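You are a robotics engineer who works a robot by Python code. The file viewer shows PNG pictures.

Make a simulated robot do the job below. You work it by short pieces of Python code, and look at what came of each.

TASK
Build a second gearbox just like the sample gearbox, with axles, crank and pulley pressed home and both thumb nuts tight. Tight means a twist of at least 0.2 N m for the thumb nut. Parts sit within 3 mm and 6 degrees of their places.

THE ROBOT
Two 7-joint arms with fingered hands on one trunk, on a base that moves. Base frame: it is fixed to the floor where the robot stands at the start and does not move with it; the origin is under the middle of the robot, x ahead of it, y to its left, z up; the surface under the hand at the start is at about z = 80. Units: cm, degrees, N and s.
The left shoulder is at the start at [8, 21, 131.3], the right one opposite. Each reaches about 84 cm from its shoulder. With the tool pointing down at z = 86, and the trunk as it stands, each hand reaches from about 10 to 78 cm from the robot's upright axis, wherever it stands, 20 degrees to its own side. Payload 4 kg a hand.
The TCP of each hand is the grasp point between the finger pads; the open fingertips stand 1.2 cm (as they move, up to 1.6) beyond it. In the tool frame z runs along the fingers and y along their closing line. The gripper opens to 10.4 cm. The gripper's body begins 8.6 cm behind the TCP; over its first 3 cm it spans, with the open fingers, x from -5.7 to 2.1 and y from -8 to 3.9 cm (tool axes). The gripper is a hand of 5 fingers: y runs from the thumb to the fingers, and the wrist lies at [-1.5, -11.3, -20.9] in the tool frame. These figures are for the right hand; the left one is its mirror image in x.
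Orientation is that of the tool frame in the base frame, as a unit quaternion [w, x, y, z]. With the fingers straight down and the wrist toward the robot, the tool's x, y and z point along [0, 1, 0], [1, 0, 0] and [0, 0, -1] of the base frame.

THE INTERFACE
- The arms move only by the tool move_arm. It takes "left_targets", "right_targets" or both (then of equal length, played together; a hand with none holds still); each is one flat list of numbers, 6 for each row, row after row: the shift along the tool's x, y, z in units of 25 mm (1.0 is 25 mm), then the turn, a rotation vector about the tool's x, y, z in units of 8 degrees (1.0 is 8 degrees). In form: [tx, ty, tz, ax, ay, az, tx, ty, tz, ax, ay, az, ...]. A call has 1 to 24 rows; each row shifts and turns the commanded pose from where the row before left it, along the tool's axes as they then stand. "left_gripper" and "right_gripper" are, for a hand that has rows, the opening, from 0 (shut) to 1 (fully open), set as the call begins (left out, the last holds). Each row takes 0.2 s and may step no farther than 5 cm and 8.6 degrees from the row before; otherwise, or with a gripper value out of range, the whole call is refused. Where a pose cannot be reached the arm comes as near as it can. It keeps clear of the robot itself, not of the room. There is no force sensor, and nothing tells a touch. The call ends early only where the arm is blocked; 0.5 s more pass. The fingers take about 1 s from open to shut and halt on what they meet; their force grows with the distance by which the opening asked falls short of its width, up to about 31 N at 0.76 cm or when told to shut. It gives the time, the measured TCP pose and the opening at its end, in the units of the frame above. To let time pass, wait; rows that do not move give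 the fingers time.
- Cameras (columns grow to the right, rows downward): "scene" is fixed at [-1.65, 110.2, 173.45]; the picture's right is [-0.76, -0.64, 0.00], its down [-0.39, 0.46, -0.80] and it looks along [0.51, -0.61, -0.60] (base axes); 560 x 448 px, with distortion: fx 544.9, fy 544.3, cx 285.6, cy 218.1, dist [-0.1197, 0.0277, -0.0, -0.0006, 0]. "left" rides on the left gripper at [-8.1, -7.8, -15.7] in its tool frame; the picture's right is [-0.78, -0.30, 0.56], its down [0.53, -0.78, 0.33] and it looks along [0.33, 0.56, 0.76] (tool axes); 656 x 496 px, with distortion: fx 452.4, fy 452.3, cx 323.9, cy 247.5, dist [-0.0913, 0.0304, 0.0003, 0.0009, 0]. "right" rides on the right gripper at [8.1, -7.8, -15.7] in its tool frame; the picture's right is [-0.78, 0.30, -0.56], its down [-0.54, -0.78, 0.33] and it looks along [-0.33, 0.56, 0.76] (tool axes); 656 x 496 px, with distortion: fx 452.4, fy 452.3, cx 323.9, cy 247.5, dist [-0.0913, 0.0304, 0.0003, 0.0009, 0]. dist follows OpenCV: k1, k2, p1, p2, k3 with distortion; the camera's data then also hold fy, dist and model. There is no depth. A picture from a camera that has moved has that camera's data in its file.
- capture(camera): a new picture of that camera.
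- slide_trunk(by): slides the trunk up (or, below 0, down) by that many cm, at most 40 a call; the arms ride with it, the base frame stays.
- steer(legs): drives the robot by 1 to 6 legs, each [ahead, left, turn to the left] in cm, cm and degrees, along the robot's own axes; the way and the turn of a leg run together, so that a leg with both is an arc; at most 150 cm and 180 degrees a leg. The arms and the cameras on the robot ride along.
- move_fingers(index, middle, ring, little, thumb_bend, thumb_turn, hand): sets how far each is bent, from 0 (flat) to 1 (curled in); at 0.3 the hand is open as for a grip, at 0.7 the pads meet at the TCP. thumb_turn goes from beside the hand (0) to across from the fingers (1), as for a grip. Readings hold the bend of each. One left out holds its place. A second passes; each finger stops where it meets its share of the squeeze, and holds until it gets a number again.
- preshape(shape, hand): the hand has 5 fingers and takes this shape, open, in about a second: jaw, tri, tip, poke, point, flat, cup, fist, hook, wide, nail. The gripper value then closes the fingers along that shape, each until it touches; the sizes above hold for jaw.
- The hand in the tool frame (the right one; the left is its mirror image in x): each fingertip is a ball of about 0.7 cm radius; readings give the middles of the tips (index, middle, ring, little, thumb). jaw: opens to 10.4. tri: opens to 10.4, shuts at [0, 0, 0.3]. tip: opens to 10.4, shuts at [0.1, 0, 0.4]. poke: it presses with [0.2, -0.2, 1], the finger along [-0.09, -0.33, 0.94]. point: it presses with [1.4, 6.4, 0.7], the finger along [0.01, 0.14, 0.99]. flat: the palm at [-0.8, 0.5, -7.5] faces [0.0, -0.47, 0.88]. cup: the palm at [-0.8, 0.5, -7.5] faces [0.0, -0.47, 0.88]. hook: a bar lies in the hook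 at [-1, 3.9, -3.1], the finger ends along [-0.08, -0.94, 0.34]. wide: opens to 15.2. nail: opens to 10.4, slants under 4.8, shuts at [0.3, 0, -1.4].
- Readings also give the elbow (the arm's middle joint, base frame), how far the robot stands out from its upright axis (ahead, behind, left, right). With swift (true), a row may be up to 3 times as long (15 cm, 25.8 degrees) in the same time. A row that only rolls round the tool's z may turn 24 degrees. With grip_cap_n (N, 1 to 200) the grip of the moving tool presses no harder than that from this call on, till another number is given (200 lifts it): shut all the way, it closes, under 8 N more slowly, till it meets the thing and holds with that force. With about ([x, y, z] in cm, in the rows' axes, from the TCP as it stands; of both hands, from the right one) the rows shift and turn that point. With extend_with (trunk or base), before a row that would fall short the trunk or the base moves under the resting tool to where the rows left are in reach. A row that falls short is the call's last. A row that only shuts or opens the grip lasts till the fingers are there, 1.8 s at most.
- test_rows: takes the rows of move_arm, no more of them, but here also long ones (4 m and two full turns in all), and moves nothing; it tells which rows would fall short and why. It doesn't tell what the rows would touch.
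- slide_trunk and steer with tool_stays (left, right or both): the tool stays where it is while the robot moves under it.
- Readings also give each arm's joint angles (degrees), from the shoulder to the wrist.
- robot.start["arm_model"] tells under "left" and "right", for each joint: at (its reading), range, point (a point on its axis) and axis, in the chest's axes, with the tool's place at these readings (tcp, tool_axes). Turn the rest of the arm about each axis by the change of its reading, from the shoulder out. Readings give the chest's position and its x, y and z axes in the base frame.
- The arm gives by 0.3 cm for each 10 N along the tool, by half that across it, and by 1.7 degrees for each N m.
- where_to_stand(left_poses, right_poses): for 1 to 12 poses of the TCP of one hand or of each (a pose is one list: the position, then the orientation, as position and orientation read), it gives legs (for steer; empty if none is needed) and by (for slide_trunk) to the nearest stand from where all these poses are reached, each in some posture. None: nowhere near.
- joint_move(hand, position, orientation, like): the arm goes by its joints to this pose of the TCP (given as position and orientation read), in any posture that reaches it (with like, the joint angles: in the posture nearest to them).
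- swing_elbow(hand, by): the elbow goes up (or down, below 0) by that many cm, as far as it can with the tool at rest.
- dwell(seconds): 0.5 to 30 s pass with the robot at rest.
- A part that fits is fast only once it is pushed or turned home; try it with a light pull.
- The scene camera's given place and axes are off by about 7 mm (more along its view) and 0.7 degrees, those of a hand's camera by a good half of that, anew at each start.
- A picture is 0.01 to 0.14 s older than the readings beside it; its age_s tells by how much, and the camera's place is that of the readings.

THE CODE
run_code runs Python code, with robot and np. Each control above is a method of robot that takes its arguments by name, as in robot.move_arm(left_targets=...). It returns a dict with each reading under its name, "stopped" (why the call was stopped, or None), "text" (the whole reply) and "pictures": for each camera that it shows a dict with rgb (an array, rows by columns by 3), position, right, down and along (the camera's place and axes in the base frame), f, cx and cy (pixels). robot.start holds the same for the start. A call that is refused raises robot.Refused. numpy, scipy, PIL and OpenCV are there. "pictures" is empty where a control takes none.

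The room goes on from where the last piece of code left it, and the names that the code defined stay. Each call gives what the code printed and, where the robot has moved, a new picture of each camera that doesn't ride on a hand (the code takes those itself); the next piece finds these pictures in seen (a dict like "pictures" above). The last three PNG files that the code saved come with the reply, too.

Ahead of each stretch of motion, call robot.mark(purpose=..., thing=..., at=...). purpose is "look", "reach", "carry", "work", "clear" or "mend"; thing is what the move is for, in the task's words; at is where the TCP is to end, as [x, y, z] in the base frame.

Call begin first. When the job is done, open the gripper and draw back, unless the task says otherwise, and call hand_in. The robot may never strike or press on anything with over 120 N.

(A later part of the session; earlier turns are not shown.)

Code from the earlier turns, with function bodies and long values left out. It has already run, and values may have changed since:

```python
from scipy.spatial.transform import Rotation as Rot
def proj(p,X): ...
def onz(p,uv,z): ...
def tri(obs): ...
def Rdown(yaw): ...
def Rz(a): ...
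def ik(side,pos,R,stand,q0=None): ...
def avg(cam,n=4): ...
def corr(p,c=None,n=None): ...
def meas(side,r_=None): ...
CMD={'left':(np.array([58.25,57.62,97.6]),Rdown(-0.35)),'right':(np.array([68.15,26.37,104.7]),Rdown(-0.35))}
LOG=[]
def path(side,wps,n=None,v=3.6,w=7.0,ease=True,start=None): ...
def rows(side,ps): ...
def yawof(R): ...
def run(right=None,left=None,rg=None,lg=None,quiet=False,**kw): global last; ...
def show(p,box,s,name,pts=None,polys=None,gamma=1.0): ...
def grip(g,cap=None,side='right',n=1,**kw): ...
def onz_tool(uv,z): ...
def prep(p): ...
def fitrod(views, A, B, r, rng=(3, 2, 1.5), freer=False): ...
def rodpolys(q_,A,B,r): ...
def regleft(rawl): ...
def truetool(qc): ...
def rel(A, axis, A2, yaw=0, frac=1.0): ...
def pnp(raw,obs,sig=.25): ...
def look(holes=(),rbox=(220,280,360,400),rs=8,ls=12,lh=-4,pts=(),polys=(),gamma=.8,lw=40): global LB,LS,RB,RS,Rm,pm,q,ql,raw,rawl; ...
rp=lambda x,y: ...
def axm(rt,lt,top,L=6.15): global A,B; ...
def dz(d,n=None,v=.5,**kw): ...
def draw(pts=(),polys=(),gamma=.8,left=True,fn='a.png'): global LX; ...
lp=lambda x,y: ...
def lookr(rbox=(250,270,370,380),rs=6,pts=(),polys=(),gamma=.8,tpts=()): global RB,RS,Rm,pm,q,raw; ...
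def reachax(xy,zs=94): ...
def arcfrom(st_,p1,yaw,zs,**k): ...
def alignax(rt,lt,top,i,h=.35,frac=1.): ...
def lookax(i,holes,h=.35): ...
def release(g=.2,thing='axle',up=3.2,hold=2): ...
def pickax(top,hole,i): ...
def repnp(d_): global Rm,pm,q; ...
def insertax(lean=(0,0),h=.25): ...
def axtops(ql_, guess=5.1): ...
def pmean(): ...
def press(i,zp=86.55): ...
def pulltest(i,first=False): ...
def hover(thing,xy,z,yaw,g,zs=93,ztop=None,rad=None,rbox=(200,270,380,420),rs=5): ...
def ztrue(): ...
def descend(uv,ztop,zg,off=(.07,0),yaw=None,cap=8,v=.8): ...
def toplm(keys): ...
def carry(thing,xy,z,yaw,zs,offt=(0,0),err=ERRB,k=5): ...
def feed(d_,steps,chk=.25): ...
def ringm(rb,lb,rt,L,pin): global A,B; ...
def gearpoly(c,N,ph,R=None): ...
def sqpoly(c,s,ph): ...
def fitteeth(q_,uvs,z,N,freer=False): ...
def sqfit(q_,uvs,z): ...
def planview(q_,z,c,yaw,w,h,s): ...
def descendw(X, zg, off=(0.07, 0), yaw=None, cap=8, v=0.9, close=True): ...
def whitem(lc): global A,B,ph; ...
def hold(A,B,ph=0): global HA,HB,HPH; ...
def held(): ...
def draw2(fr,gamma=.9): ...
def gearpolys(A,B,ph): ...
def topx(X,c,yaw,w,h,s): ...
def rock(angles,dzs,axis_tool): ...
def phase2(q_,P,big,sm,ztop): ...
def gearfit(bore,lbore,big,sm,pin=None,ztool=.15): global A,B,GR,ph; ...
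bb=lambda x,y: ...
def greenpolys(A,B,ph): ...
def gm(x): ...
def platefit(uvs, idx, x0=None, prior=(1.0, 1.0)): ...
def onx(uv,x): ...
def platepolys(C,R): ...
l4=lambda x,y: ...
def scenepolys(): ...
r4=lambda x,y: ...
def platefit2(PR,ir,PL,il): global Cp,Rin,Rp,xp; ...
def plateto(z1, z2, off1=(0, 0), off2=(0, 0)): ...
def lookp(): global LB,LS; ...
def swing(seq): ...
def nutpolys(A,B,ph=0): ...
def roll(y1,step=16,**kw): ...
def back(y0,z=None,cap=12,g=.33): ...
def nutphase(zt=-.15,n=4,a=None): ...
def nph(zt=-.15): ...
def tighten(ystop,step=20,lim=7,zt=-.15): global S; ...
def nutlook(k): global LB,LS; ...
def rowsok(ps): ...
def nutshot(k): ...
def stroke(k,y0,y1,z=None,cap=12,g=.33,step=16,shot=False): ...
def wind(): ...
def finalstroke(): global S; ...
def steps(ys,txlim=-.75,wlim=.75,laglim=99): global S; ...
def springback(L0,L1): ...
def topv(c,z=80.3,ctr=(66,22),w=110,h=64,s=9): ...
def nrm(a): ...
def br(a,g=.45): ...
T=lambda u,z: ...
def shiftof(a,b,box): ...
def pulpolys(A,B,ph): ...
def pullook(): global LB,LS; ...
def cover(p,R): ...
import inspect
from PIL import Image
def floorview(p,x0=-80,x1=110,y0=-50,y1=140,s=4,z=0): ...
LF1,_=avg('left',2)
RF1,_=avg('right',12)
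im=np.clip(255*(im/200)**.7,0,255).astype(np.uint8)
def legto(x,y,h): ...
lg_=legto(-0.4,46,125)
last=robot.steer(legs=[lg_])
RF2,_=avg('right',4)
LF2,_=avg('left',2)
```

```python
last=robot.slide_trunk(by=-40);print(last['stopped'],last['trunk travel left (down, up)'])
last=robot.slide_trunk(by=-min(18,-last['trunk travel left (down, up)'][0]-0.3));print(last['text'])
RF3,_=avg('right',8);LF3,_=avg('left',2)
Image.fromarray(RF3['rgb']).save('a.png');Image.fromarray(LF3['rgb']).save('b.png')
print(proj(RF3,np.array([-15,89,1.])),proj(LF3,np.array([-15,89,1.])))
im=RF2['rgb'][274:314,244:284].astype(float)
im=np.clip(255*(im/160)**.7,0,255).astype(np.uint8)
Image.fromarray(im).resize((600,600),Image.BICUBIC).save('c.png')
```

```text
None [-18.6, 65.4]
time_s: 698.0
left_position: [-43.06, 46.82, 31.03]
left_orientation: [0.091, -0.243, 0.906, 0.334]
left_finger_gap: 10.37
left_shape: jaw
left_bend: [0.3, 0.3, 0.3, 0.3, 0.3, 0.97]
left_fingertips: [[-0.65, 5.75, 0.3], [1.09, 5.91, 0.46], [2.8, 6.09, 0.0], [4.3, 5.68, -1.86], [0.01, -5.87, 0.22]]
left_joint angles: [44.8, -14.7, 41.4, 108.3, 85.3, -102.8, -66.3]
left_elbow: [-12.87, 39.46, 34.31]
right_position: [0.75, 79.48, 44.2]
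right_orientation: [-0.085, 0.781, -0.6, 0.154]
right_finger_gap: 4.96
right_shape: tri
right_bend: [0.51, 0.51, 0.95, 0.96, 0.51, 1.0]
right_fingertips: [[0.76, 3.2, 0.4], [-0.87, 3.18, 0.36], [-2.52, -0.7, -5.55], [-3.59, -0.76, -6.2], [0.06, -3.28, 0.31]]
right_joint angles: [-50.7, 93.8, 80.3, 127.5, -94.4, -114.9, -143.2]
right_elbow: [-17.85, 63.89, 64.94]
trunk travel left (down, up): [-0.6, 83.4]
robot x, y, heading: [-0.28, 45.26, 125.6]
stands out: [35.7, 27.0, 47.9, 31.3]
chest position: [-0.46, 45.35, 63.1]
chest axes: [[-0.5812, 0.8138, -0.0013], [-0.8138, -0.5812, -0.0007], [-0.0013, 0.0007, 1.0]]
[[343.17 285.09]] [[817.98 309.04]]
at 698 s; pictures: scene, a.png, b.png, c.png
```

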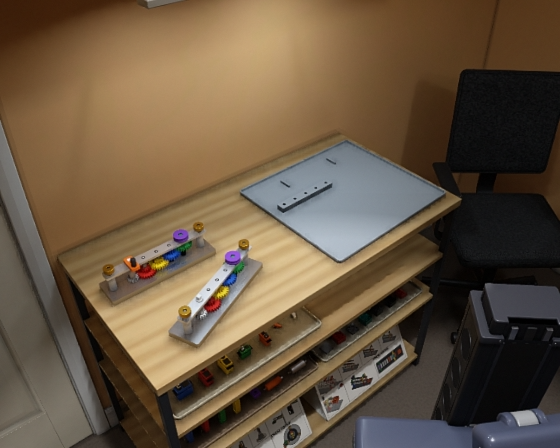

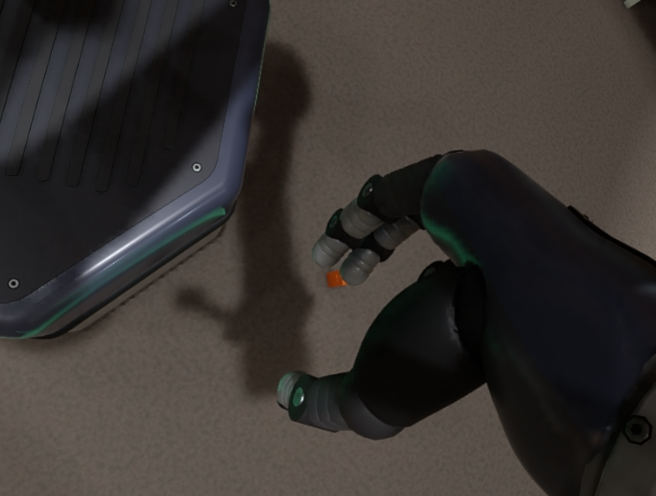

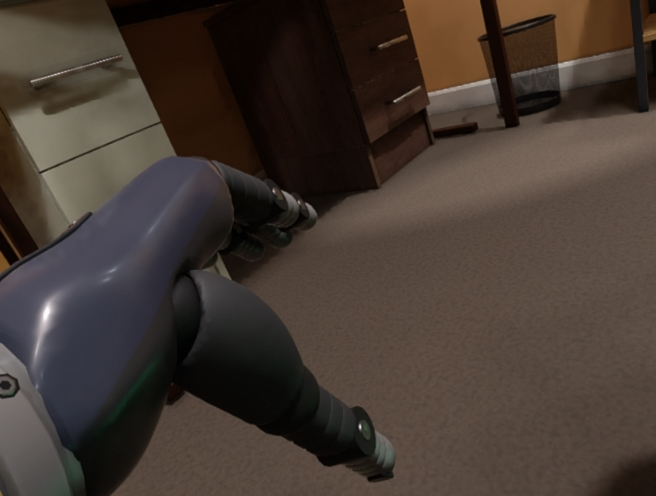

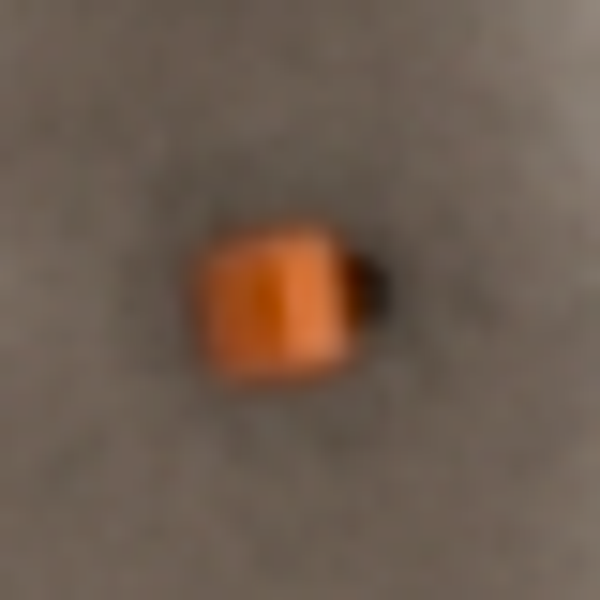

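```python
for i,l in enumerate(LOG[-22:]):
    print(len(LOG)-22+i,l[0],l[1][0].round(2),'yaw %.0f'%yawof(l[1][1]),'meas-cmd',(l[2][0]-l[1][0]).round(2))
```

```text
322 right [66.75 14.78 83.  ] yaw -110 meas-cmd [-0.2   0.09  0.13]
323 right [66.29 35.42 94.5 ] yaw 4 meas-cmd [-0.29  0.28  0.17]
324 right [65.75 59.02 90.5 ] yaw 106 meas-cmd [-0.34  0.11 -0.27]
325 right [66.  8. 98.] yaw -10 meas-cmd [-0.1   0.28  0.07]
326 right [51.  6. 97.] yaw -20 meas-cmd [1.3  0.31 0.23]
327 right [56.17 -7.02 85.5 ] yaw -8 meas-cmd [1.59 0.37 0.13]
328 right [55.99 -6.87 81.52] yaw -7 meas-cmd [0.12 0.3  0.19]
329 right [55.99 -6.87 81.52] yaw -7 meas-cmd [0.12 0.31 0.21]
330 right [55.99 -6.87 82.82] yaw -7 meas-cmd [0.1  0.17 0.2 ]
331 right [60.  10.  84.2] yaw -0 meas-cmd [ 0.11  0.14 -0.05]
332 right [69.23 44.99 90.4 ] yaw 13 meas-cmd [-0.3   0.31 -0.03]
333 right [69.25 44.91 89.57] yaw 13 meas-cmd [-0.13  0.3  -0.02]
334 right [69.16 44.84 88.97] yaw 13 meas-cmd [-0.22  0.37 -0.03]
335 right [69.16 44.84 88.22] yaw 13 meas-cmd [-0.23  0.42  0.02]
336 right [69.16 44.84 87.67] yaw 13 meas-cmd [-0.06  0.51  0.63]
337 right [69.16 44.84 87.22] yaw 13 meas-cmd [-0.23  0.52  0.84]
338 right [69.16 44.84 88.95] yaw 13 meas-cmd [-0.19  0.39  0.01]
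339 right [69.16 44.84 89.25] yaw 13 meas-cmd [-0.09  0.31 -0.29]
340 right [69.16 44.84 88.2 ] yaw 13 meas-cmd [-0.09  0.4   0.12]
341 right [69.16 44.84 91.4 ] yaw 13 meas-cmd [-0.25  0.47  0.12]
342 right [72. 44. 99.] yaw 15 meas-cmd [-0.22  0.37  0.02]
343 right [ 46.47  12.72 102.2 ] yaw 71 meas-cmd [-0.08  0.22 -0.08]
at 698 s; pictures: none, as the robot has not moved
```

```python
print(last['time_s'],last['robot x, y, heading'])
c1,c2,c3=corr(RF1),corr(RF2),corr(RF3)
TOPc,e=tri([(c1,(210+415/20-.5,56+315/20-.5)),(c2,(244+315/15-.5,274+300/15-.5))]);print('top',TOPc,e)
for c_,uv in ((c1,(210+415/20-.5,56+315/20-.5)),(c2,(244+315/15-.5,274+300/15-.5))): print(onz(c_,uv,4.7))
# width edge of the top face
for c_,a,b in ((c1,(210+335/20,56+285/20),(210+485/20,56+340/20)),(c2,(244+305/15,274+232/15),(244+322/15,274+372/15))):
    d=onz(c_,b,4.7)-onz(c_,a,4.7);print('edge dir',np.degrees(np.arctan2(d[1],d[0])),np.linalg.norm(d))
Cf=np.r_[onz(c2,(244+315/15-.5,274+300/15-.5),4.7)[:2],0]
q_now=last['right_joint angles']
for h in (125.6,140,150,160):
    for yaw in (252,262,272,282):
        o=[]
        for z in (12,2.5):
            e,qq=ik('right',Cf+[0,0,z],Rdown(yaw),(-.28,45.26,h,63.1),q_now);o.append((round(e,2),qq.round().astype(int).tolist()))
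        print(h,yaw,o)
print()
for st in ((19.4,33.9,-.4),(21,44,-9.5),(22,50,-9.5),(23,56,-9.5),(22,56,0)):
    o=[]
    for yaw in (-20,-30,-40,-50,-60):
        e,qq=ik('right',(63.2,58.4,90.5),Rdown(yaw),st+(121.3,));o.append((yaw,round(e,2)))
    print(st,o,qq.round())
```

```text
698.0 [-0.28, 45.26, 125.6]
top [-14.06  87.81   5.27] [[-0.5, -0.2], [0.1, 0.5]]
[-14.25  88.1    4.7 ]
[-14.23  87.76   4.7 ]
edge dir 51.50199223338332 2.131499723650594
edge dir 50.60122408962038 2.426065129671331
125.6 252 [(np.float64(0.0), [-31, 42, 73, 53, -23, -105, -149]), (np.float64(0.0), [-5, 35, 20, 23, 14, -85, -140])]
125.6 262 [(np.float64(0.0), [-28, 41, 64, 49, -21, -107, -153]), (np.float64(0.0), [-9, 42, 44, 16, -13, -85, -149])]
125.6 272 [(np.float64(0.0), [-20, 36, 38, 45, -5, -110, -152]), (np.float64(0.0), [-5, 46, 25, 6, -2, -83, -153])]
125.6 282 [(np.float64(0.0), [-20, 38, 35, 42, -9, -111, -159]), (np.float64(0.29), [-5, 48, -38, 2, 55, -82, -157])]
140 252 [(np.float64(0.0), [-20, 28, 65, 66, -6, -112, -147]), (np.float64(0.0), [-6, 28, 56, 42, -6, -93, -150])]
140 262 [(np.float64(0.0), [-15, 27, 54, 63, -5, -114, -151]), (np.float64(0.0), [-4, 29, 50, 38, -8, -94, -155])]
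140 272 [(np.float64(0.0), [-16, 29, 53, 61, -10, -115, -159]), (np.float64(0.0), [-1, 30, 39, 35, -7, -95, -159])]
140 282 [(np.float64(0.0), [-19, 32, 58, 59, -21, -115, -169]), (np.float64(0.0), [1, 31, 29, 32, -5, -96, -163])]
150 252 [(np.float64(0.0), [-15, 26, 75, 72, -10, -114, -154]), (np.float64(0.0), [-3, 27, 72, 50, -14, -96, -157])]
150 262 [(np.float64(0.0), [-15, 29, 76, 70, -19, -115, -164]), (np.float64(0.0), [1, 25, 60, 47, -11, -97, -160])]
150 272 [(np.float64(0.03), [-16, 31, 76, 68, -26, -115, -172]), (np.float64(0.0), [17, 21, 22, 44, 6, -99, -158])]
150 282 [(np.float64(1.1), [-15, 27, 64, 66, -21, -115, -172]), (np.float64(0.0), [17, 22, 16, 43, 4, -100, -163])]
160 252 [(np.float64(0.0), [-6, 29, 88, 76, -22, -115, -166]), (np.float64(0.0), [17, 17, 51, 54, 2, -99, -155])]
160 262 [(np.float64(0.3), [-7, 30, 85, 74, -26, -115, -172]), (np.float64(0.0), [11, 21, 61, 52, -10, -100, -164])]
160 272 [(np.float64(1.32), [-8, 25, 76, 73, -21, -115, -172]), (np.float64(0.0), [23, 18, 34, 50, -1, -101, -164])]
160 282 [(np.float64(2.16), [-5, 19, 61, 72, -14, -115, -172]), (np.float64(0.0), [32, 17, 15, 49, 4, -102, -167])]

(19.4, 33.9, -0.4) [(-20, np.float64(0.0)), (-30, np.float64(0.0)), (-40, np.float64(0.0)), (-50, np.float64(0.48)), (-60, np.float64(1.67))] [-62.  81. -73.   2.  42. -98. 123.]
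(21, 44, -9.5) [(-20, np.float64(0.0)), (-30, np.float64(0.0)), (-40, np.float64(0.0)), (-50, np.float64(0.0)), (-60, np.float64(0.0))] [ -74.   63.   27.   36.  -61. -106.  101.]
(22, 50, -9.5) [(-20, np.float64(0.0)), (-30, np.float64(0.0)), (-40, np.float64(0.0)), (-50, np.float64(0.0)), (-60, np.float64(0.0))] [ -79.   53.   33.   59.  -65. -108.   89.]
(23, 56, -9.5) [(-20, np.float64(0.0)), (-30, np.float64(0.0)), (-40, np.float64(0.0)), (-50, np.float64(0.0)), (-60, np.float64(0.0))] [ -83.   46.   40.   75.  -69. -107.   79.]
(22, 56, 0) [(-20, np.float64(0.0)), (-30, np.float64(0.0)), (-40, np.float64(0.0)), (-50, np.float64(0.0)), (-60, np.float64(0.0))] [ -85.   47.   55.   82.  -78. -103.   75.]
at 698 s; pictures: none, as the robot has not moved
```

```python
def sync(*sides):
    for s_ in sides or ('right','left'): CMD[s_]=meas(s_)
sync()
tp=np.array([-15.6,85.7,10.5])
ps=path('right',[(tp,Rdown(266))],v=3.2,w=6.)
print(len(ps));t_=robot.test_rows(right_targets=rows('right',ps));print(t_['text'])
```

```text
15
every row is in reach
right fingertips at the last pose, as now bent (base frame): [[-15.2, 82.5, 10.0], [-16.9, 82.6, 10.0], [-18.2, 86.6, 16.0], [-19.3, 86.8, 16.6], [-15.5, 89.0, 10.1]]
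at 698 s; pictures: scene
```

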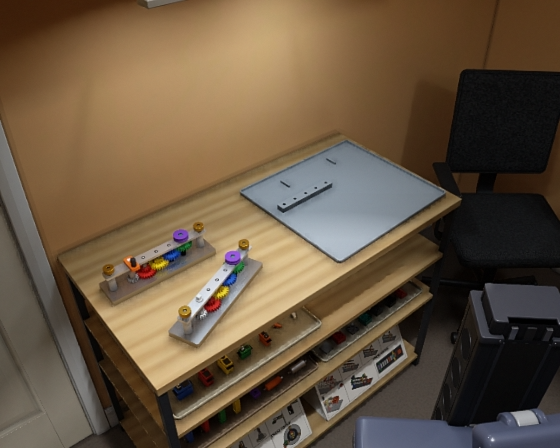

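```python
robot.mark(purpose='mend',thing='crank',at=tp.tolist())
run(right=ps)
print(last['right_joint angles'],last['chest position'],last['trunk travel left (down, up)'])
raw,_=avg('right',8);q=corr(raw);pm,Rm=truetool(q);print(pm,proj(q,[[-14.2,87.9,4.7],[-14,87.7,0]]))
Image.fromarray(raw['rgb']).save('b.png')
u=proj(q,np.array([-14.2,87.9,2.3]))[0].round().astype(int)
RB=(u[0]-65,u[1]-65,u[0]+65,u[1]+65);RS=7;draw([],[],.6,left=False)
```

```text
r t=701.9 cmd [-15.6  85.7  10.5] yaw -94.0 err [-0.07 -0.09 -0.08] rot [-0.4 -0.2 -0.2] gap 4.96 tips [[0.76, 3.2, 0.4], [-0.87, 3.18, 0.36], [0.06, -3.28, 0.31]] 
[-30.4, 61.9, 116.9, 45.5, -76.2, -88.1, -167.1] [-0.47, 45.38, 63.05] [-0.6, 83.4]
[-15.61  85.67  10.58] [[225.15 371.54]
 [192.75 376.55]]
at 702 s; pictures: scene, b.png, a.png
```

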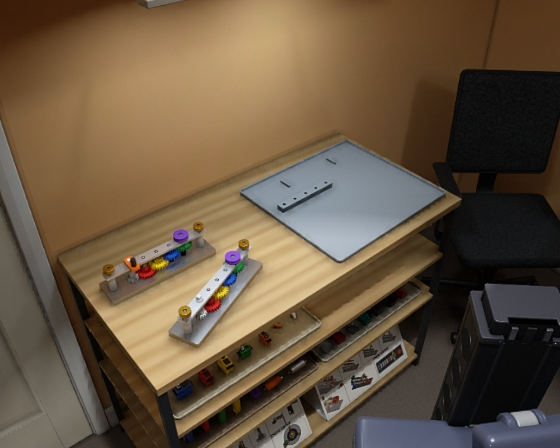

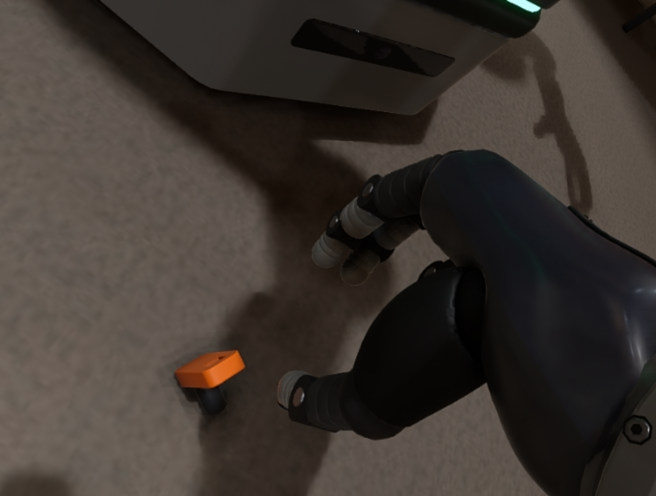

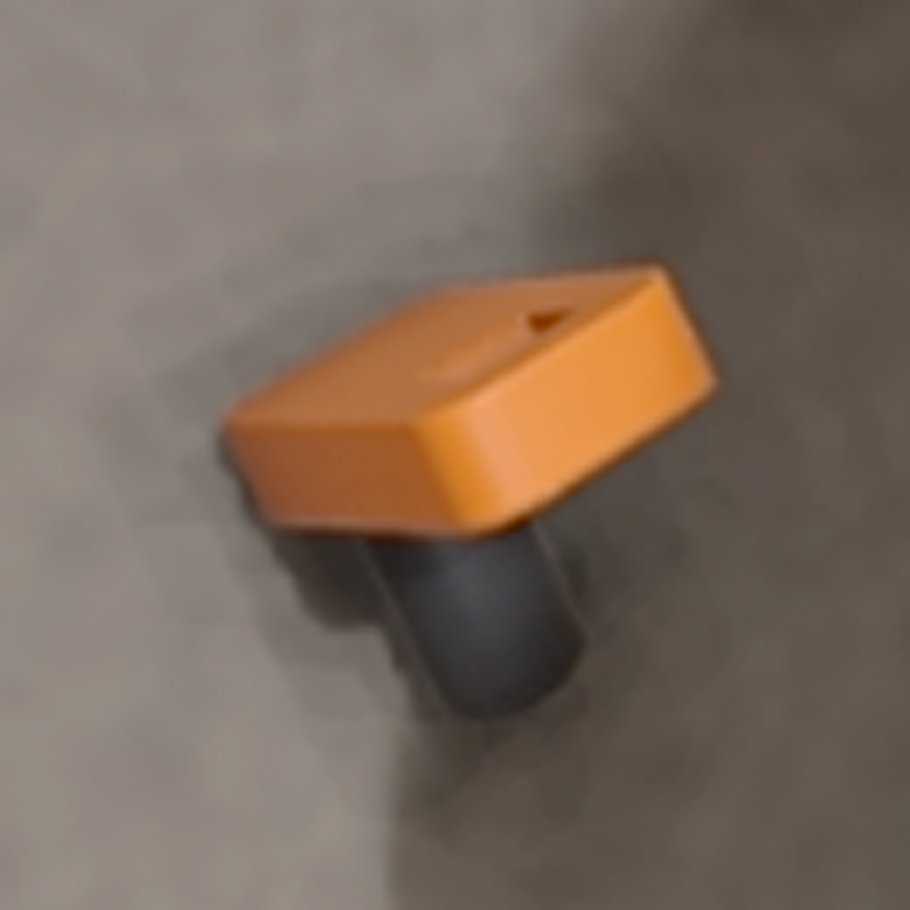

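```python
print(RB)
tb=[onz(q,rp(*uv),4.77) for uv in ((410,428),(665,262))];tf=[onz(q,rp(*uv),4.64) for uv in ((470,545),(722,385))]
print(tb,tf)
d=tf[1]-tf[0];print(np.degrees(np.arctan2(d[1],d[0])),np.linalg.norm(d));d=tb[1]-tb[0];print(np.degrees(np.arctan2(d[1],d[0])),np.linalg.norm(d))
print('back bottom corner',onz(q,rp(222,425),.14),'front bottom',onz(q,rp(270,527),0),'knob tip',onz(q,rp(510,660),.55))
TF=(tf[0]+tf[1])/2;ea=np.degrees(np.arctan2(d[1],d[0]))+90;print(TF,ea)
E=np.array([np.cos(np.radians(ea)),np.sin(np.radians(ea)),0]);print(E)
Rk=Rdown(266);th=np.array([.06,-3.28,.31])
def tcp_for(ball): return np.array(ball)-Rk@th
B0=np.r_[(TF-1.45*E)[:2],4.35]
wps=[tcp_for(B0+[0,0,3.5]),tcp_for(B0+[0,0,1.5]),tcp_for(B0+[0,0,.4]),tcp_for(B0)]+[tcp_for(B0+E*s+[0,0,z]) for s,z in ((.5,0),(1,0),(1.5,0),(2,.05),(2.5,.05),(2.9,.1),(3.3,.15),(3.6,.3),(3.8,.9),(3.8,1.6))]
ps=[(w,Rk) for w in wps];print(wps[3],wps[-1])
print(robot.test_rows(right_targets=rows('right',ps))['text'])
o_=TF+0.75*E;kn=np.r_[(o_+1.8*E)[:2],2.5];print(kn)
print(robot.test_rows(right_targets=rows('right',ps+[(kn,Rk)]))['text'])
```

```text
(np.int64(143), np.int64(312), np.int64(273), np.int64(442))
[array([-13.06,  88.42,   4.77]), array([-14.39,  86.62,   4.77])] [array([-13.79,  88.97,   4.64]), array([-15.17,  87.24,   4.64])]
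-128.46545090241602 2.207806030521784
-126.41681117269889 2.242636232764421
back bottom corner [-12.87  87.91   0.14] front bottom [-13.59  88.48   0.  ] knob tip [-15.72  88.85   0.55]
[-14.48  88.1    4.64] -36.416811172698885
[ 0.8  -0.59  0.  ]
[-15.93  85.7    4.66] [-12.88  83.44   6.26]
every row is in reach
right fingertips at the last pose, as now bent (base frame): [[-12.4, 80.2, 5.8], [-14.1, 80.3, 5.8], [-15.5, 84.3, 11.8], [-16.5, 84.5, 12.4], [-12.8, 86.8, 5.9]]
[-12.43  86.59   2.5 ]
every row is in reach
right fingertips at the last pose, as now bent (base frame): [[-12.0, 83.4, 2.0], [-13.7, 83.5, 2.0], [-15.0, 87.5, 8.0], [-16.1, 87.7, 8.6], [-12.3, 89.9, 2.1]]
at 702 s; pictures: scene
```

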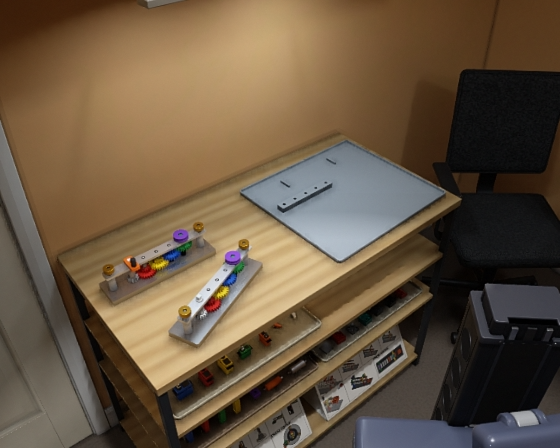

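```python
robot.mark(purpose='mend',thing='crank',at=[-12.43,86.59,6.0])
endp=np.array([-12.43,86.59,6.2]);l_=ps[-1][0]
run(right=ps+[(l_+(endp-l_)*f,Rk) for f in (.2,.6,1)])
print(last['right_joint angles'],last['chest position'],last['trunk travel left (down, up)'])
raw,_=avg('right',8);q=corr(raw);pm,Rm=truetool(q);print(pm)
Image.fromarray(raw['rgb']).save('b.png')
RB=(180,250,340,410);RS=6;draw([],[],.6,left=False)
```

```text
r t=705.7 cmd [-12.43  86.59   6.2 ] yaw -94.0 err [ 0.07  0.09 -0.14] rot [-0.4 -0.2 -0.2] gap 4.96 tips [[0.76, 3.2, 0.4], [-0.87, 3.18, 0.36], [0.06, -3.28, 0.31]] 
[-23.2, 55.6, 115.2, 37.1, -75.7, -84.8, -167.8] [-0.49, 45.47, 63.1] [-0.6, 83.4]
[-12.41  86.67   6.04]
at 706 s; pictures: scene, b.png, a.png
```

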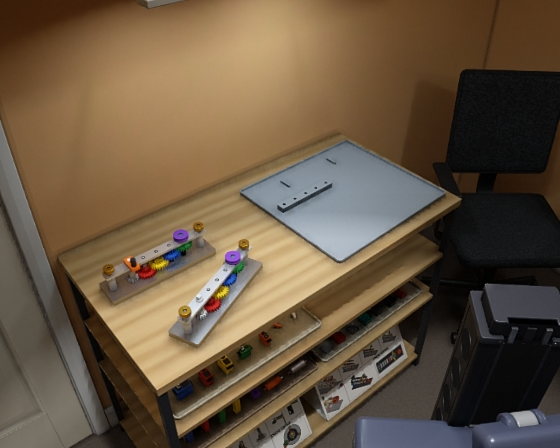

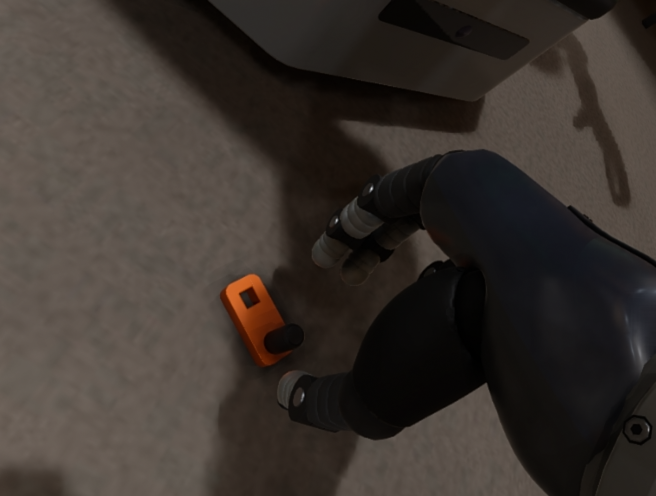

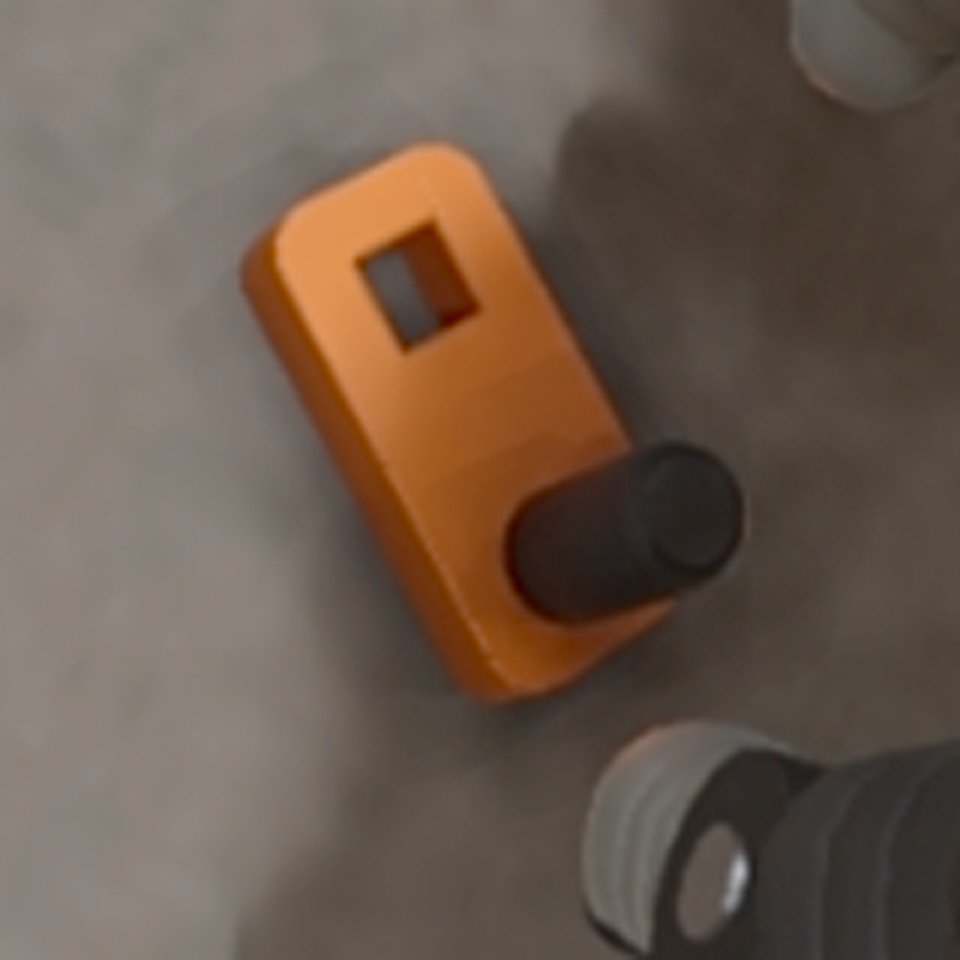

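```python
hc=np.array([onz(q,rp(*uv),.9) for uv in ((354,262),(436,219),(482,310),(402,355))]);print(hc,np.linalg.norm(hc-np.roll(hc,1,0),axis=1))
Hc=hc.mean(0);Kb=onz(q,rp(567,556),.9)
for z in (2.7,2.8,2.9,3.0): print(z,onz(q,rp(689,510),z))
print('knob base',Kb,'hole',Hc,np.linalg.norm(Hc-Kb),np.degrees(np.arctan2(*(Hc-Kb)[[1,0]])))
a_=onz(q,rp(280,265),.9);b_=onz(q,rp(490,660),.9);print(np.degrees(np.arctan2(*(a_-b_)[[1,0]])))
def crankpolys(H,ang,axis=(0,0,1)):
    # H: middle of the hole in the top face, ang: direction hole->knob
    w=np.array(axis,float);w/=np.linalg.norm(w);u=np.array([np.cos(np.radians(ang)),np.sin(np.radians(ang)),0]);u-=w*(u@w);u/=np.linalg.norm(u);v=np.cross(w,u)
    P=lambda a,b,c:H+a*u+b*v+c*w
    o=[np.array([P(a,b,c) for a,b in ((-1.1,-1.1),(-1.1,1.1),(3.6,1.1),(3.6,-1.1),(-1.1,-1.1))]) for c in (0,-.9)]
    o+=[np.array([P(a*.475,b*.475,c) for a,b in ((-1,-1),(-1,1),(1,1),(1,-1),(-1,-1))]) for c in (0,-.9)]
    o+=[np.array([P(2.7+.575*np.cos(t),.575*np.sin(t),c) for t in np.linspace(0,6.284,25)]) for c in (0,2.0)]
    return o
ang=np.degrees(np.arctan2(*(Kb-Hc)[[1,0]]))
draw([],crankpolys(Hc,ang),.6,left=False)
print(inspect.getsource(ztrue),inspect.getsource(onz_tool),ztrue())
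```

```text
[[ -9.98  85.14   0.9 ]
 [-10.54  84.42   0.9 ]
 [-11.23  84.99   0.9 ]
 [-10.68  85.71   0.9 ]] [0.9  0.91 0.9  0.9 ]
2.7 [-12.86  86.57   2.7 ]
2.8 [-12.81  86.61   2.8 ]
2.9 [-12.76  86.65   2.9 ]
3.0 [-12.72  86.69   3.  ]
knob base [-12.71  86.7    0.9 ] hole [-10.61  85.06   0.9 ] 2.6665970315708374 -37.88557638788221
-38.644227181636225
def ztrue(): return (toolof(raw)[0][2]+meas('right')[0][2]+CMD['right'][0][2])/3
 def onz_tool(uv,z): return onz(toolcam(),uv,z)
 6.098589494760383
at 706 s; pictures: a.png
```

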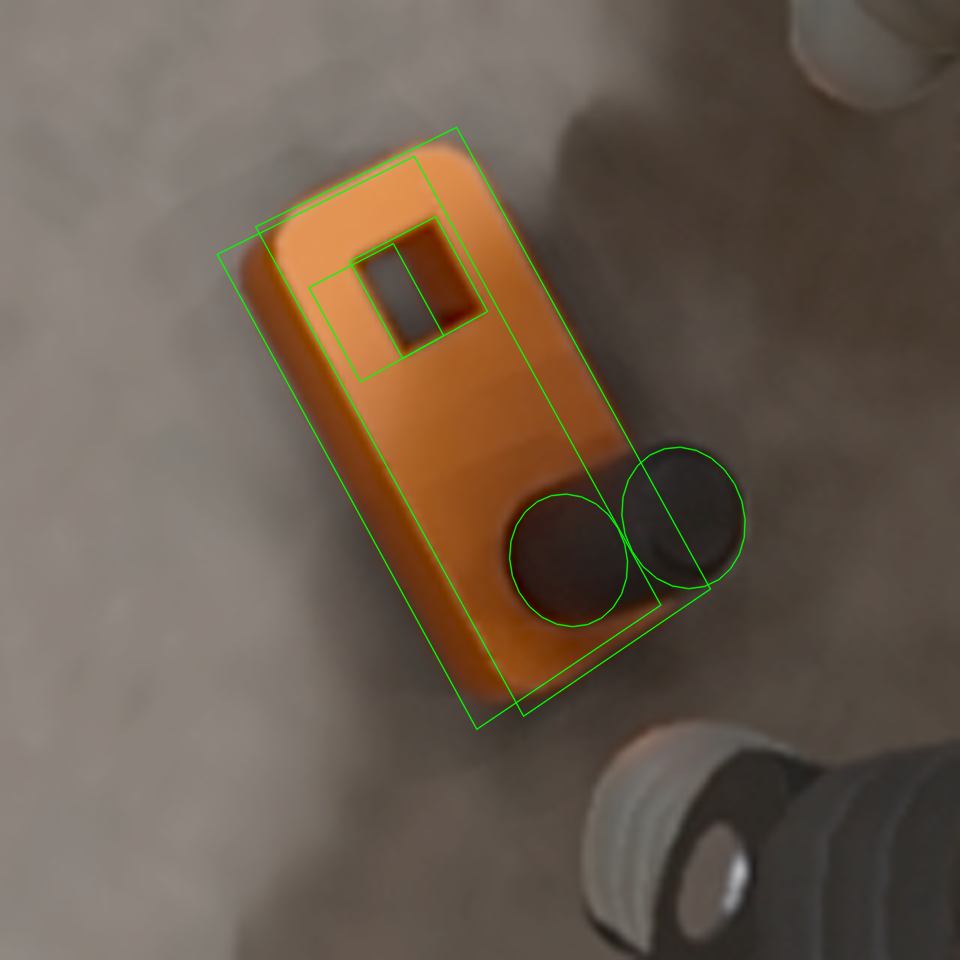

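```python
robot.mark(purpose='mend',thing='crank',at=[-12.73,86.7,2.45])
X=np.array([-12.73,86.70,2.0]);zt=ztrue();c,R=CMD['right'];t=onz_tool(proj(q,X)[0],zt-X[2]);print(t)
p=c+R@[t[0]-.03,t[1]-.1,0];p[2]=2.45+c[2]-zt
ps=[(c+(p-c)*[min(1,2*f),min(1,2*f),f],R) for f in (.2,.48,.74,.92,1)]
run(right=ps,rg=.30,grip_cap_n=10)
grip(0,cap=10,n=4)
raw,_=avg('right',6);q=corr(raw);pm,Rm=truetool(q);print(pm,last['right_joint angles'])
RB=(230,230,390,390);RS=6;draw([],crankpolys(Hc,ang),.6,left=False)
```

```text
[-0.37  0.    4.1 ]
r t=707.1 cmd [-12.82  86.72   2.55] yaw -94.0 err [-0.06  0.18 -0.13] rot [-0.4 -0.2 -0.2] gap 3.11 tips [[0.83, 2.23, 0.41], [-0.89, 2.24, 0.42], [0.0, -2.23, 0.32]] 
r t=709.5 cmd [-12.82  86.72   2.55] yaw -94.0 err [-0.08  0.16 -0.11] rot [-0.4 -0.2 -0.2] gap 0.4 tips [[0.93, 1.19, 0.43], [-0.83, 0.34, 0.31], [0.0, -0.9, 0.25]] 
[-12.85  86.8    2.49] [-14.9, 50.3, 111.4, 21.0, -76.7, -80.3, -160.8]
at 710 s; pictures: scene, a.png
```

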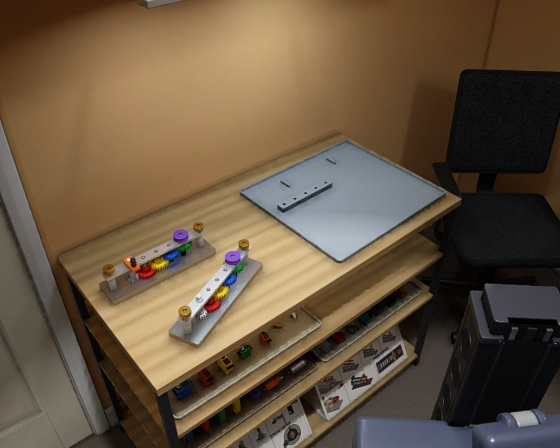

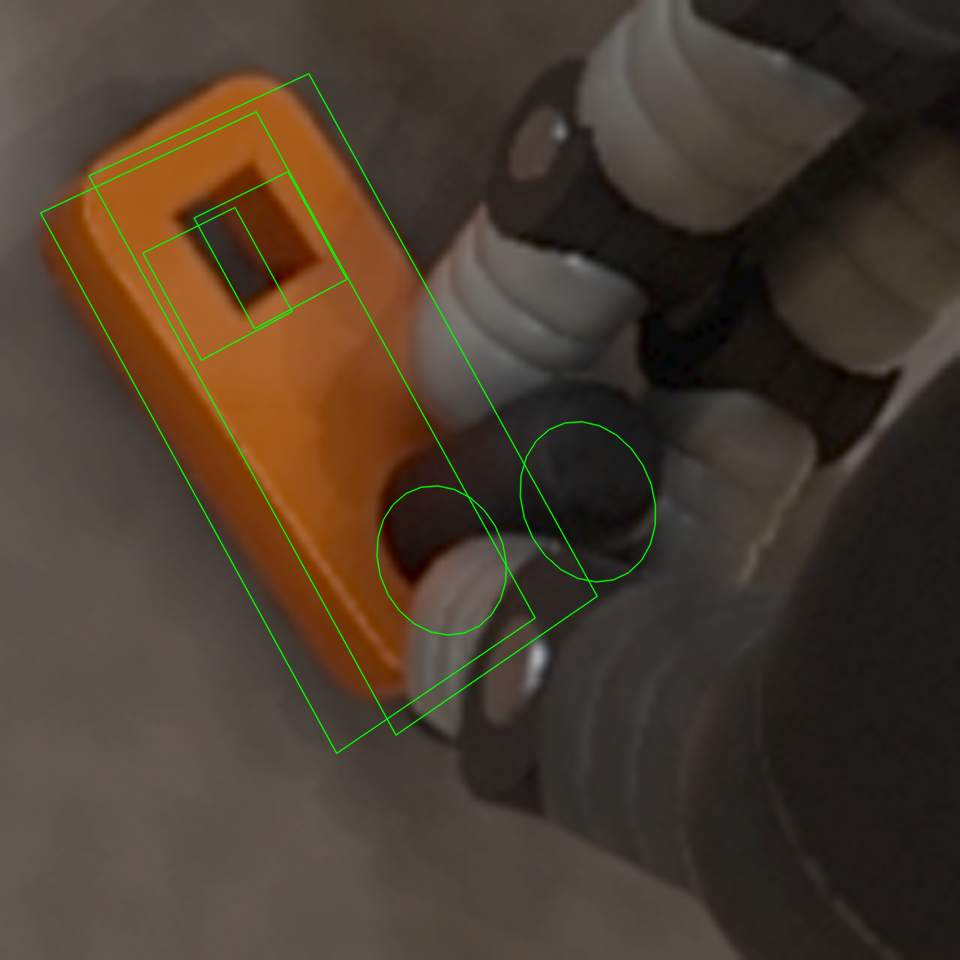

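```python
def crankfit(cam,obs,x0,prior=None):
    pass
hc=np.array([onz(q,rp(*uv),.9) for uv in ((172,215),(256,162),(322,258),(240,314))]);print(np.linalg.norm(hc-np.roll(hc,1,0),axis=1))
H2=hc.mean(0);a_=onz(q,rp(88,225),.9);b_=onz(q,rp(385,655),.9);an2=np.degrees(np.arctan2(*(b_-a_)[[1,0]]));print(H2,an2)
K2=H2+2.7*np.array([np.cos(np.radians(an2)),np.sin(np.radians(an2)),0])
Kt=Rm.T@(K2-pm);print('knob tool',Kt, onz_tool(rp(592,462),-.45),onz_tool(rp(445,525),1.57))
tips=np.array(last['right_fingertips'])[[0,1,4]];print(tips,np.linalg.norm((tips-Kt)[:,:2],axis=1),last['right_bend'])
def ballpoly(cn,r=.7):
    d=cn-q['position'];d/=np.linalg.norm(d);u=np.cross(d,[0,0,1]);u/=np.linalg.norm(u);v=np.cross(d,u)
    return np.array([cn+r*(np.cos(t)*u+np.sin(t)*v) for t in np.linspace(0,6.284,25)])
draw([],crankpolys(H2,an2)+[ballpoly(pm+Rm@t) for t in tips],.5,left=False)
r_=robot.capture(camera='right');print(r_['right_fingertips'],r_['time_s'])
```

```text
[0.9 0.9 0.9 0.9]
[-10.4   85.07   0.9 ] 148.87760954518598
knob tool [0.16 0.32 1.59] [ 0.21  0.33 -0.45] [0.2  0.32 1.57]
[[ 0.93  1.19  0.43]
 [-0.83  0.34  0.31]
 [ 0.   -0.9   0.25]] [1.16 0.99 1.23] [0.66, 0.71, 1.0, 1.0, 0.68, 1.0]
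Traceback (most recent call last):
  File "code252", line 13, in <module>
    r_=robot.capture(camera='right');print(r_['right_fingertips'],r_['time_s'])
                                           ~~^^^^^^^^^^^^^^^^^^^^
KeyError: 'right_fingertips'
at 710 s; pictures: a.png
```

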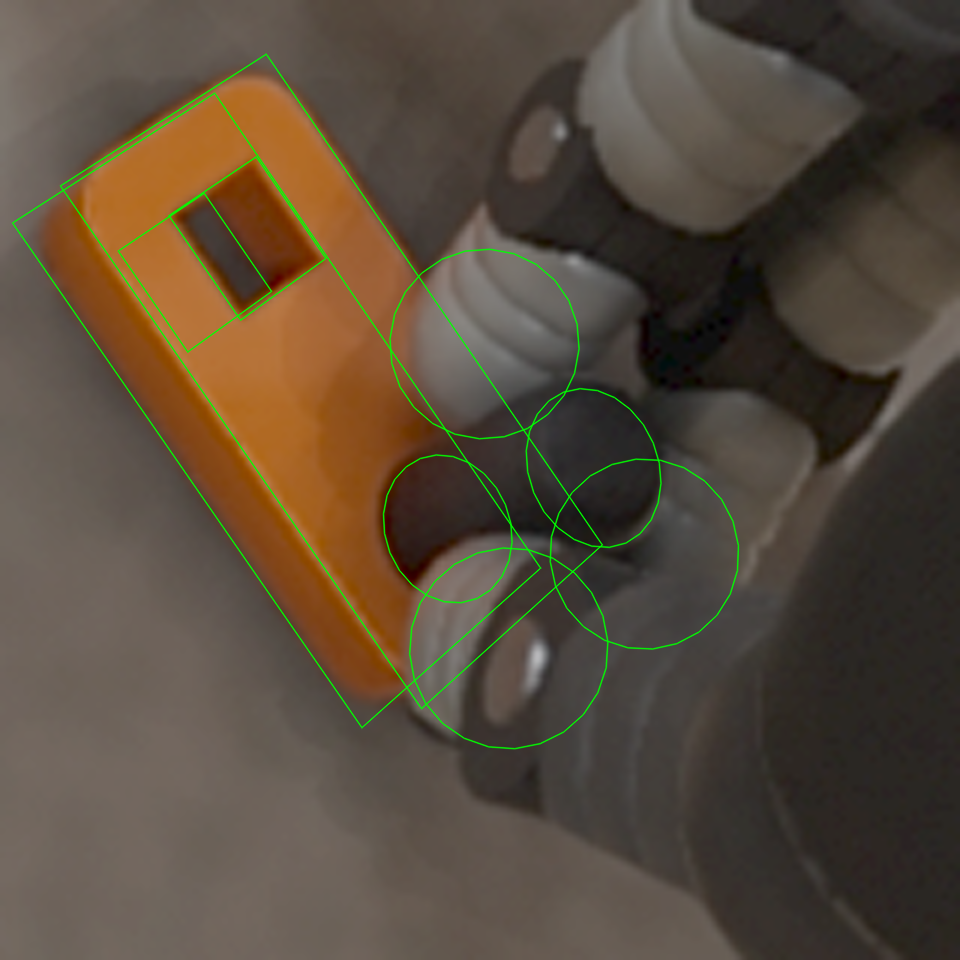

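```python
G0=raw['rgb'].copy()
robot.mark(purpose='mend',thing='crank',at=[-12.8,86.7,4.6])
c,R=CMD['right'];run(right=[(c+[0,0,z],R) for z in (.4,1.2,2.0,2.0)])
raw,_=avg('right',6);q=corr(raw);pm1,Rm1=truetool(q)
HT=Rm.T@(H2-pm);UT=Rm.T@np.array([np.cos(np.radians(an2)),np.sin(np.radians(an2)),0]);WT=Rm.T@[0,0,1];print(HT,UT,WT)
pm,Rm=pm1,Rm1
def heldc():
    u=Rm@UT;return pm+Rm@HT,np.degrees(np.arctan2(u[1],u[0])),Rm@WT
draw([],crankpolys(*heldc()),.5,left=False)
```

```text
r t=710.5 cmd [-12.82  86.72   4.55] yaw -94.0 err [-0.23  0.03 -0.07] rot [-0.2 -0.1 -0.2] gap 0.27 tips [[0.99, 1.1, 0.34], [-0.87, 0.52, 0.3], [-0.1, -0.92, 0.28]] 
[2.56 1.54 1.6 ] [-0.89 -0.45 -0.  ] [ 0.  0. -1.]
at 710 s; pictures: scene, a.png
```

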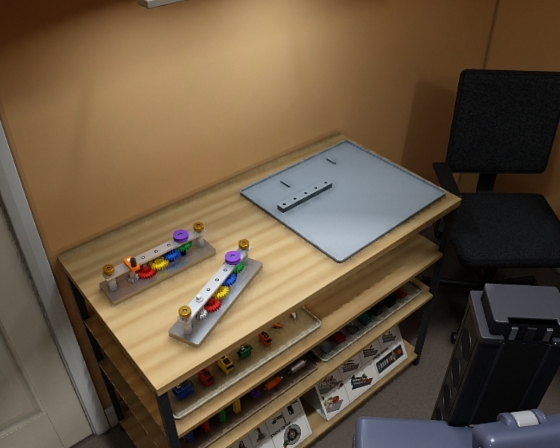

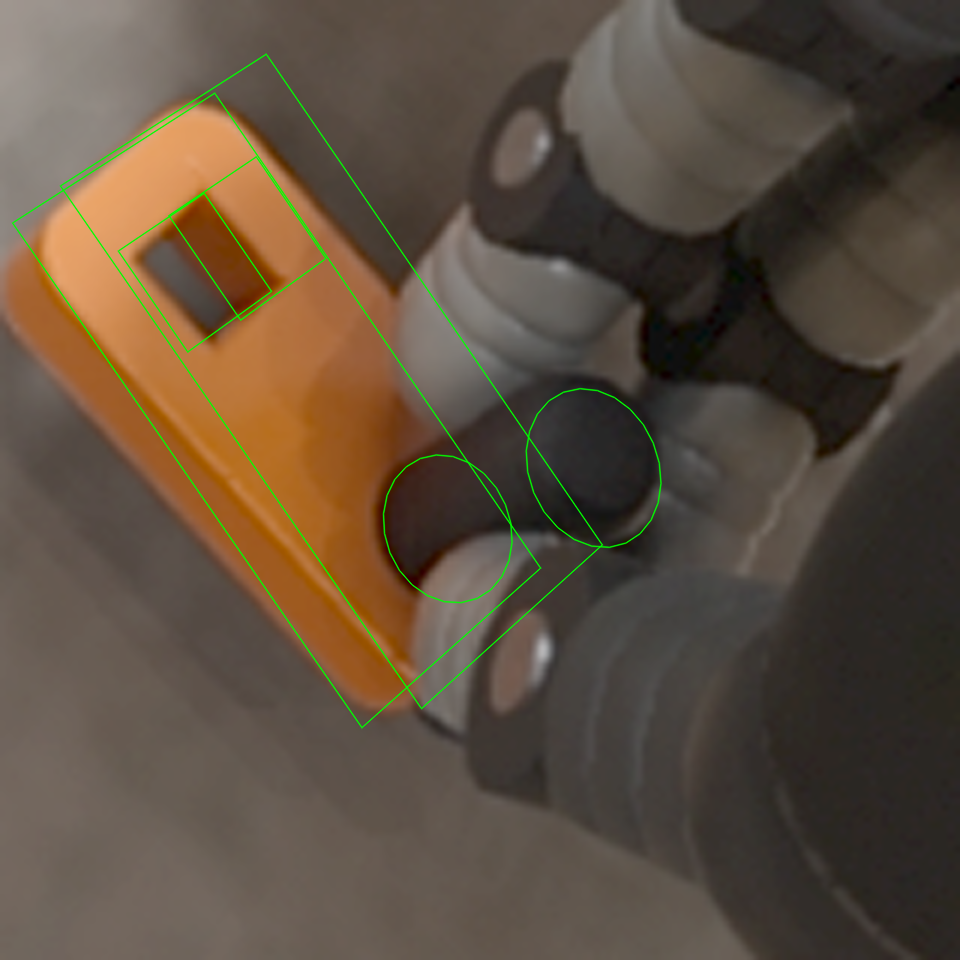

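```python
ims=[]
for i in range(4):
    last=robot.dwell(seconds=1.0);r_,_=avg('right',2)
    print(last['time_s'],[last['right_fingertips'][j] for j in (0,1,4)],last['right_bend'])
    ims.append(show(corr(r_),(210,230,370,390),3,None,None,[],gamma=.5))
Image.fromarray(np.vstack([np.hstack(ims[:2]),np.hstack(ims[2:])])).save('a.png')
```

```text
711.5 [[0.99, 1.1, 0.34], [-0.92, 0.52, 0.46], [0.05, -0.92, 0.36]] [0.66, 0.71, 1.0, 1.0, 0.68, 1.0]
712.5 [[0.99, 1.1, 0.34], [-0.92, 0.52, 0.46], [0.05, -0.92, 0.36]] [0.66, 0.71, 1.0, 1.0, 0.68, 1.0]
713.5 [[0.99, 1.1, 0.34], [-0.91, 0.53, 0.36], [0.13, -0.93, 0.24]] [0.66, 0.71, 1.0, 1.0, 0.68, 1.0]
714.5 [[0.99, 1.1, 0.34], [-0.91, 0.53, 0.36], [0.13, -0.93, 0.24]] [0.66, 0.71, 1.0, 1.0, 0.68, 1.0]
at 714 s; pictures: scene, a.png
```

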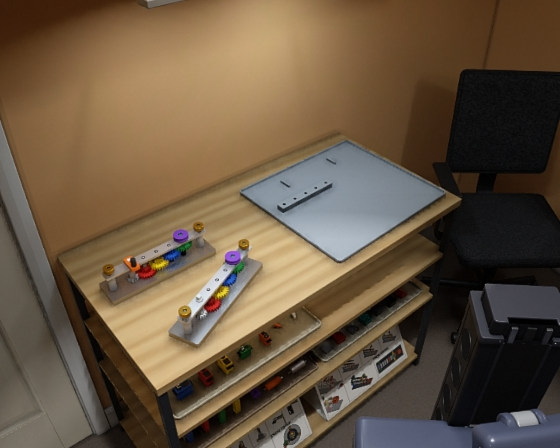

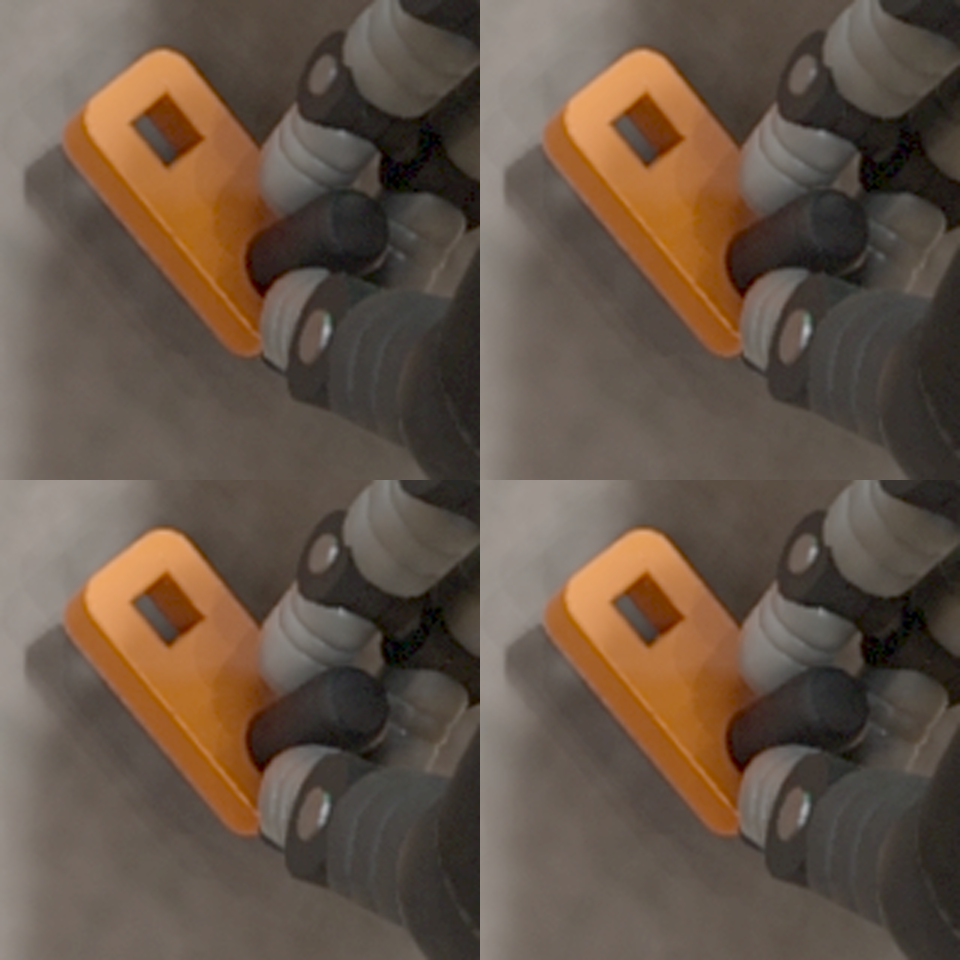

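```python
from scipy.ndimage import map_coordinates,gaussian_filter
raw,_=avg('right',10);q=corr(raw);pm,Rm=truetool(q)
def cframe(x,base):
    H,R=base;return H+x[:3],Rot.from_rotvec(np.radians(x[3:6])).as_matrix()@R
def cR(u,w):
    w=np.array(w)/np.linalg.norm(w);u=np.array(u)-w*(np.array(u)@w);u/=np.linalg.norm(u);return np.c_[u,np.cross(w,u),w]
def outline(r=.55,n=7):
    o=[]
    for (cx,cy,a0) in ((3.6-r,1.1-r,0),(-1.1+r,1.1-r,90),(-1.1+r,-1.1+r,180),(3.6-r,-1.1+r,270)):
        for a in np.radians(np.linspace(a0,a0+90,n)): o.append((cx+r*np.cos(a),cy+r*np.sin(a)))
    return np.array(o+o[:1])
def cpolys(H,R):
    ol=outline();sq=np.array([(-1,-1),(-1,1),(1,1),(1,-1),(-1,-1)])*.45;t=np.linspace(0,6.284,25);kn=np.c_[2.68+.6*np.cos(t),.6*np.sin(t)]
    return [H+np.c_[a,np.full(len(a),z)]@R.T for a,z in ((ol,0),(ol,-.9),(sq,0),(sq,-.9),(kn,0),(kn,1.85))]
hc=np.array([onz_tool(uv,1.6) for uv in [(210+a/3-.5,230+b/3-.5) for a,b in ((130,123),(168,89),(206,137),(168,169))]]);print(hc.mean(0),np.linalg.norm(hc-np.roll(hc,1,0),axis=1))
u0=np.array([.18,.33,1.6])-hc.mean(0);print(np.linalg.norm(u0),np.degrees(np.arctan2(-u0[0],-u0[1])))
HT=hc.mean(0);RT_=cR(u0,[0,0,-1])
RB=(215,230,375,370);RS=7;draw([],cpolys(pm+Rm@HT,Rm@RT_),.5,left=False)
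x0,y0,h0=last['robot x, y, heading']
def relw(a,b,z): return np.r_[np.array([x0,y0])+Rz(h0)[:2,:2]@[a,b],z]
c,R=CMD['right'];pe=relw(37,4,41.5)
n=24;wt=np.ones(n);wt[0]=wt[-1]=.5;f=np.cumsum(wt)/wt.sum()
ps=[(np.r_[c[:2]+(pe-c)[:2]*a**1.5,c[2]+(pe-c)[2]*(1-(1-a)**1.4)],Rdown(266-165*a)) for a in f]
print(robot.test_rows(right_targets=rows('right',ps))['text'])
```

```text
[2.72 1.24 1.6 ] [0.89 0.9  0.94 0.88]
2.7025816425423943 70.3073999726817
every row is in reach
right fingertips at the last pose, as now bent (base frame): [[-26.4, 73.9, 41.0], [-24.4, 73.7, 41.1], [-22.7, 73.1, 47.9], [-21.5, 73.2, 48.5], [-25.1, 72.1, 41.2]]
at 714 s; pictures: scene, a.png
```

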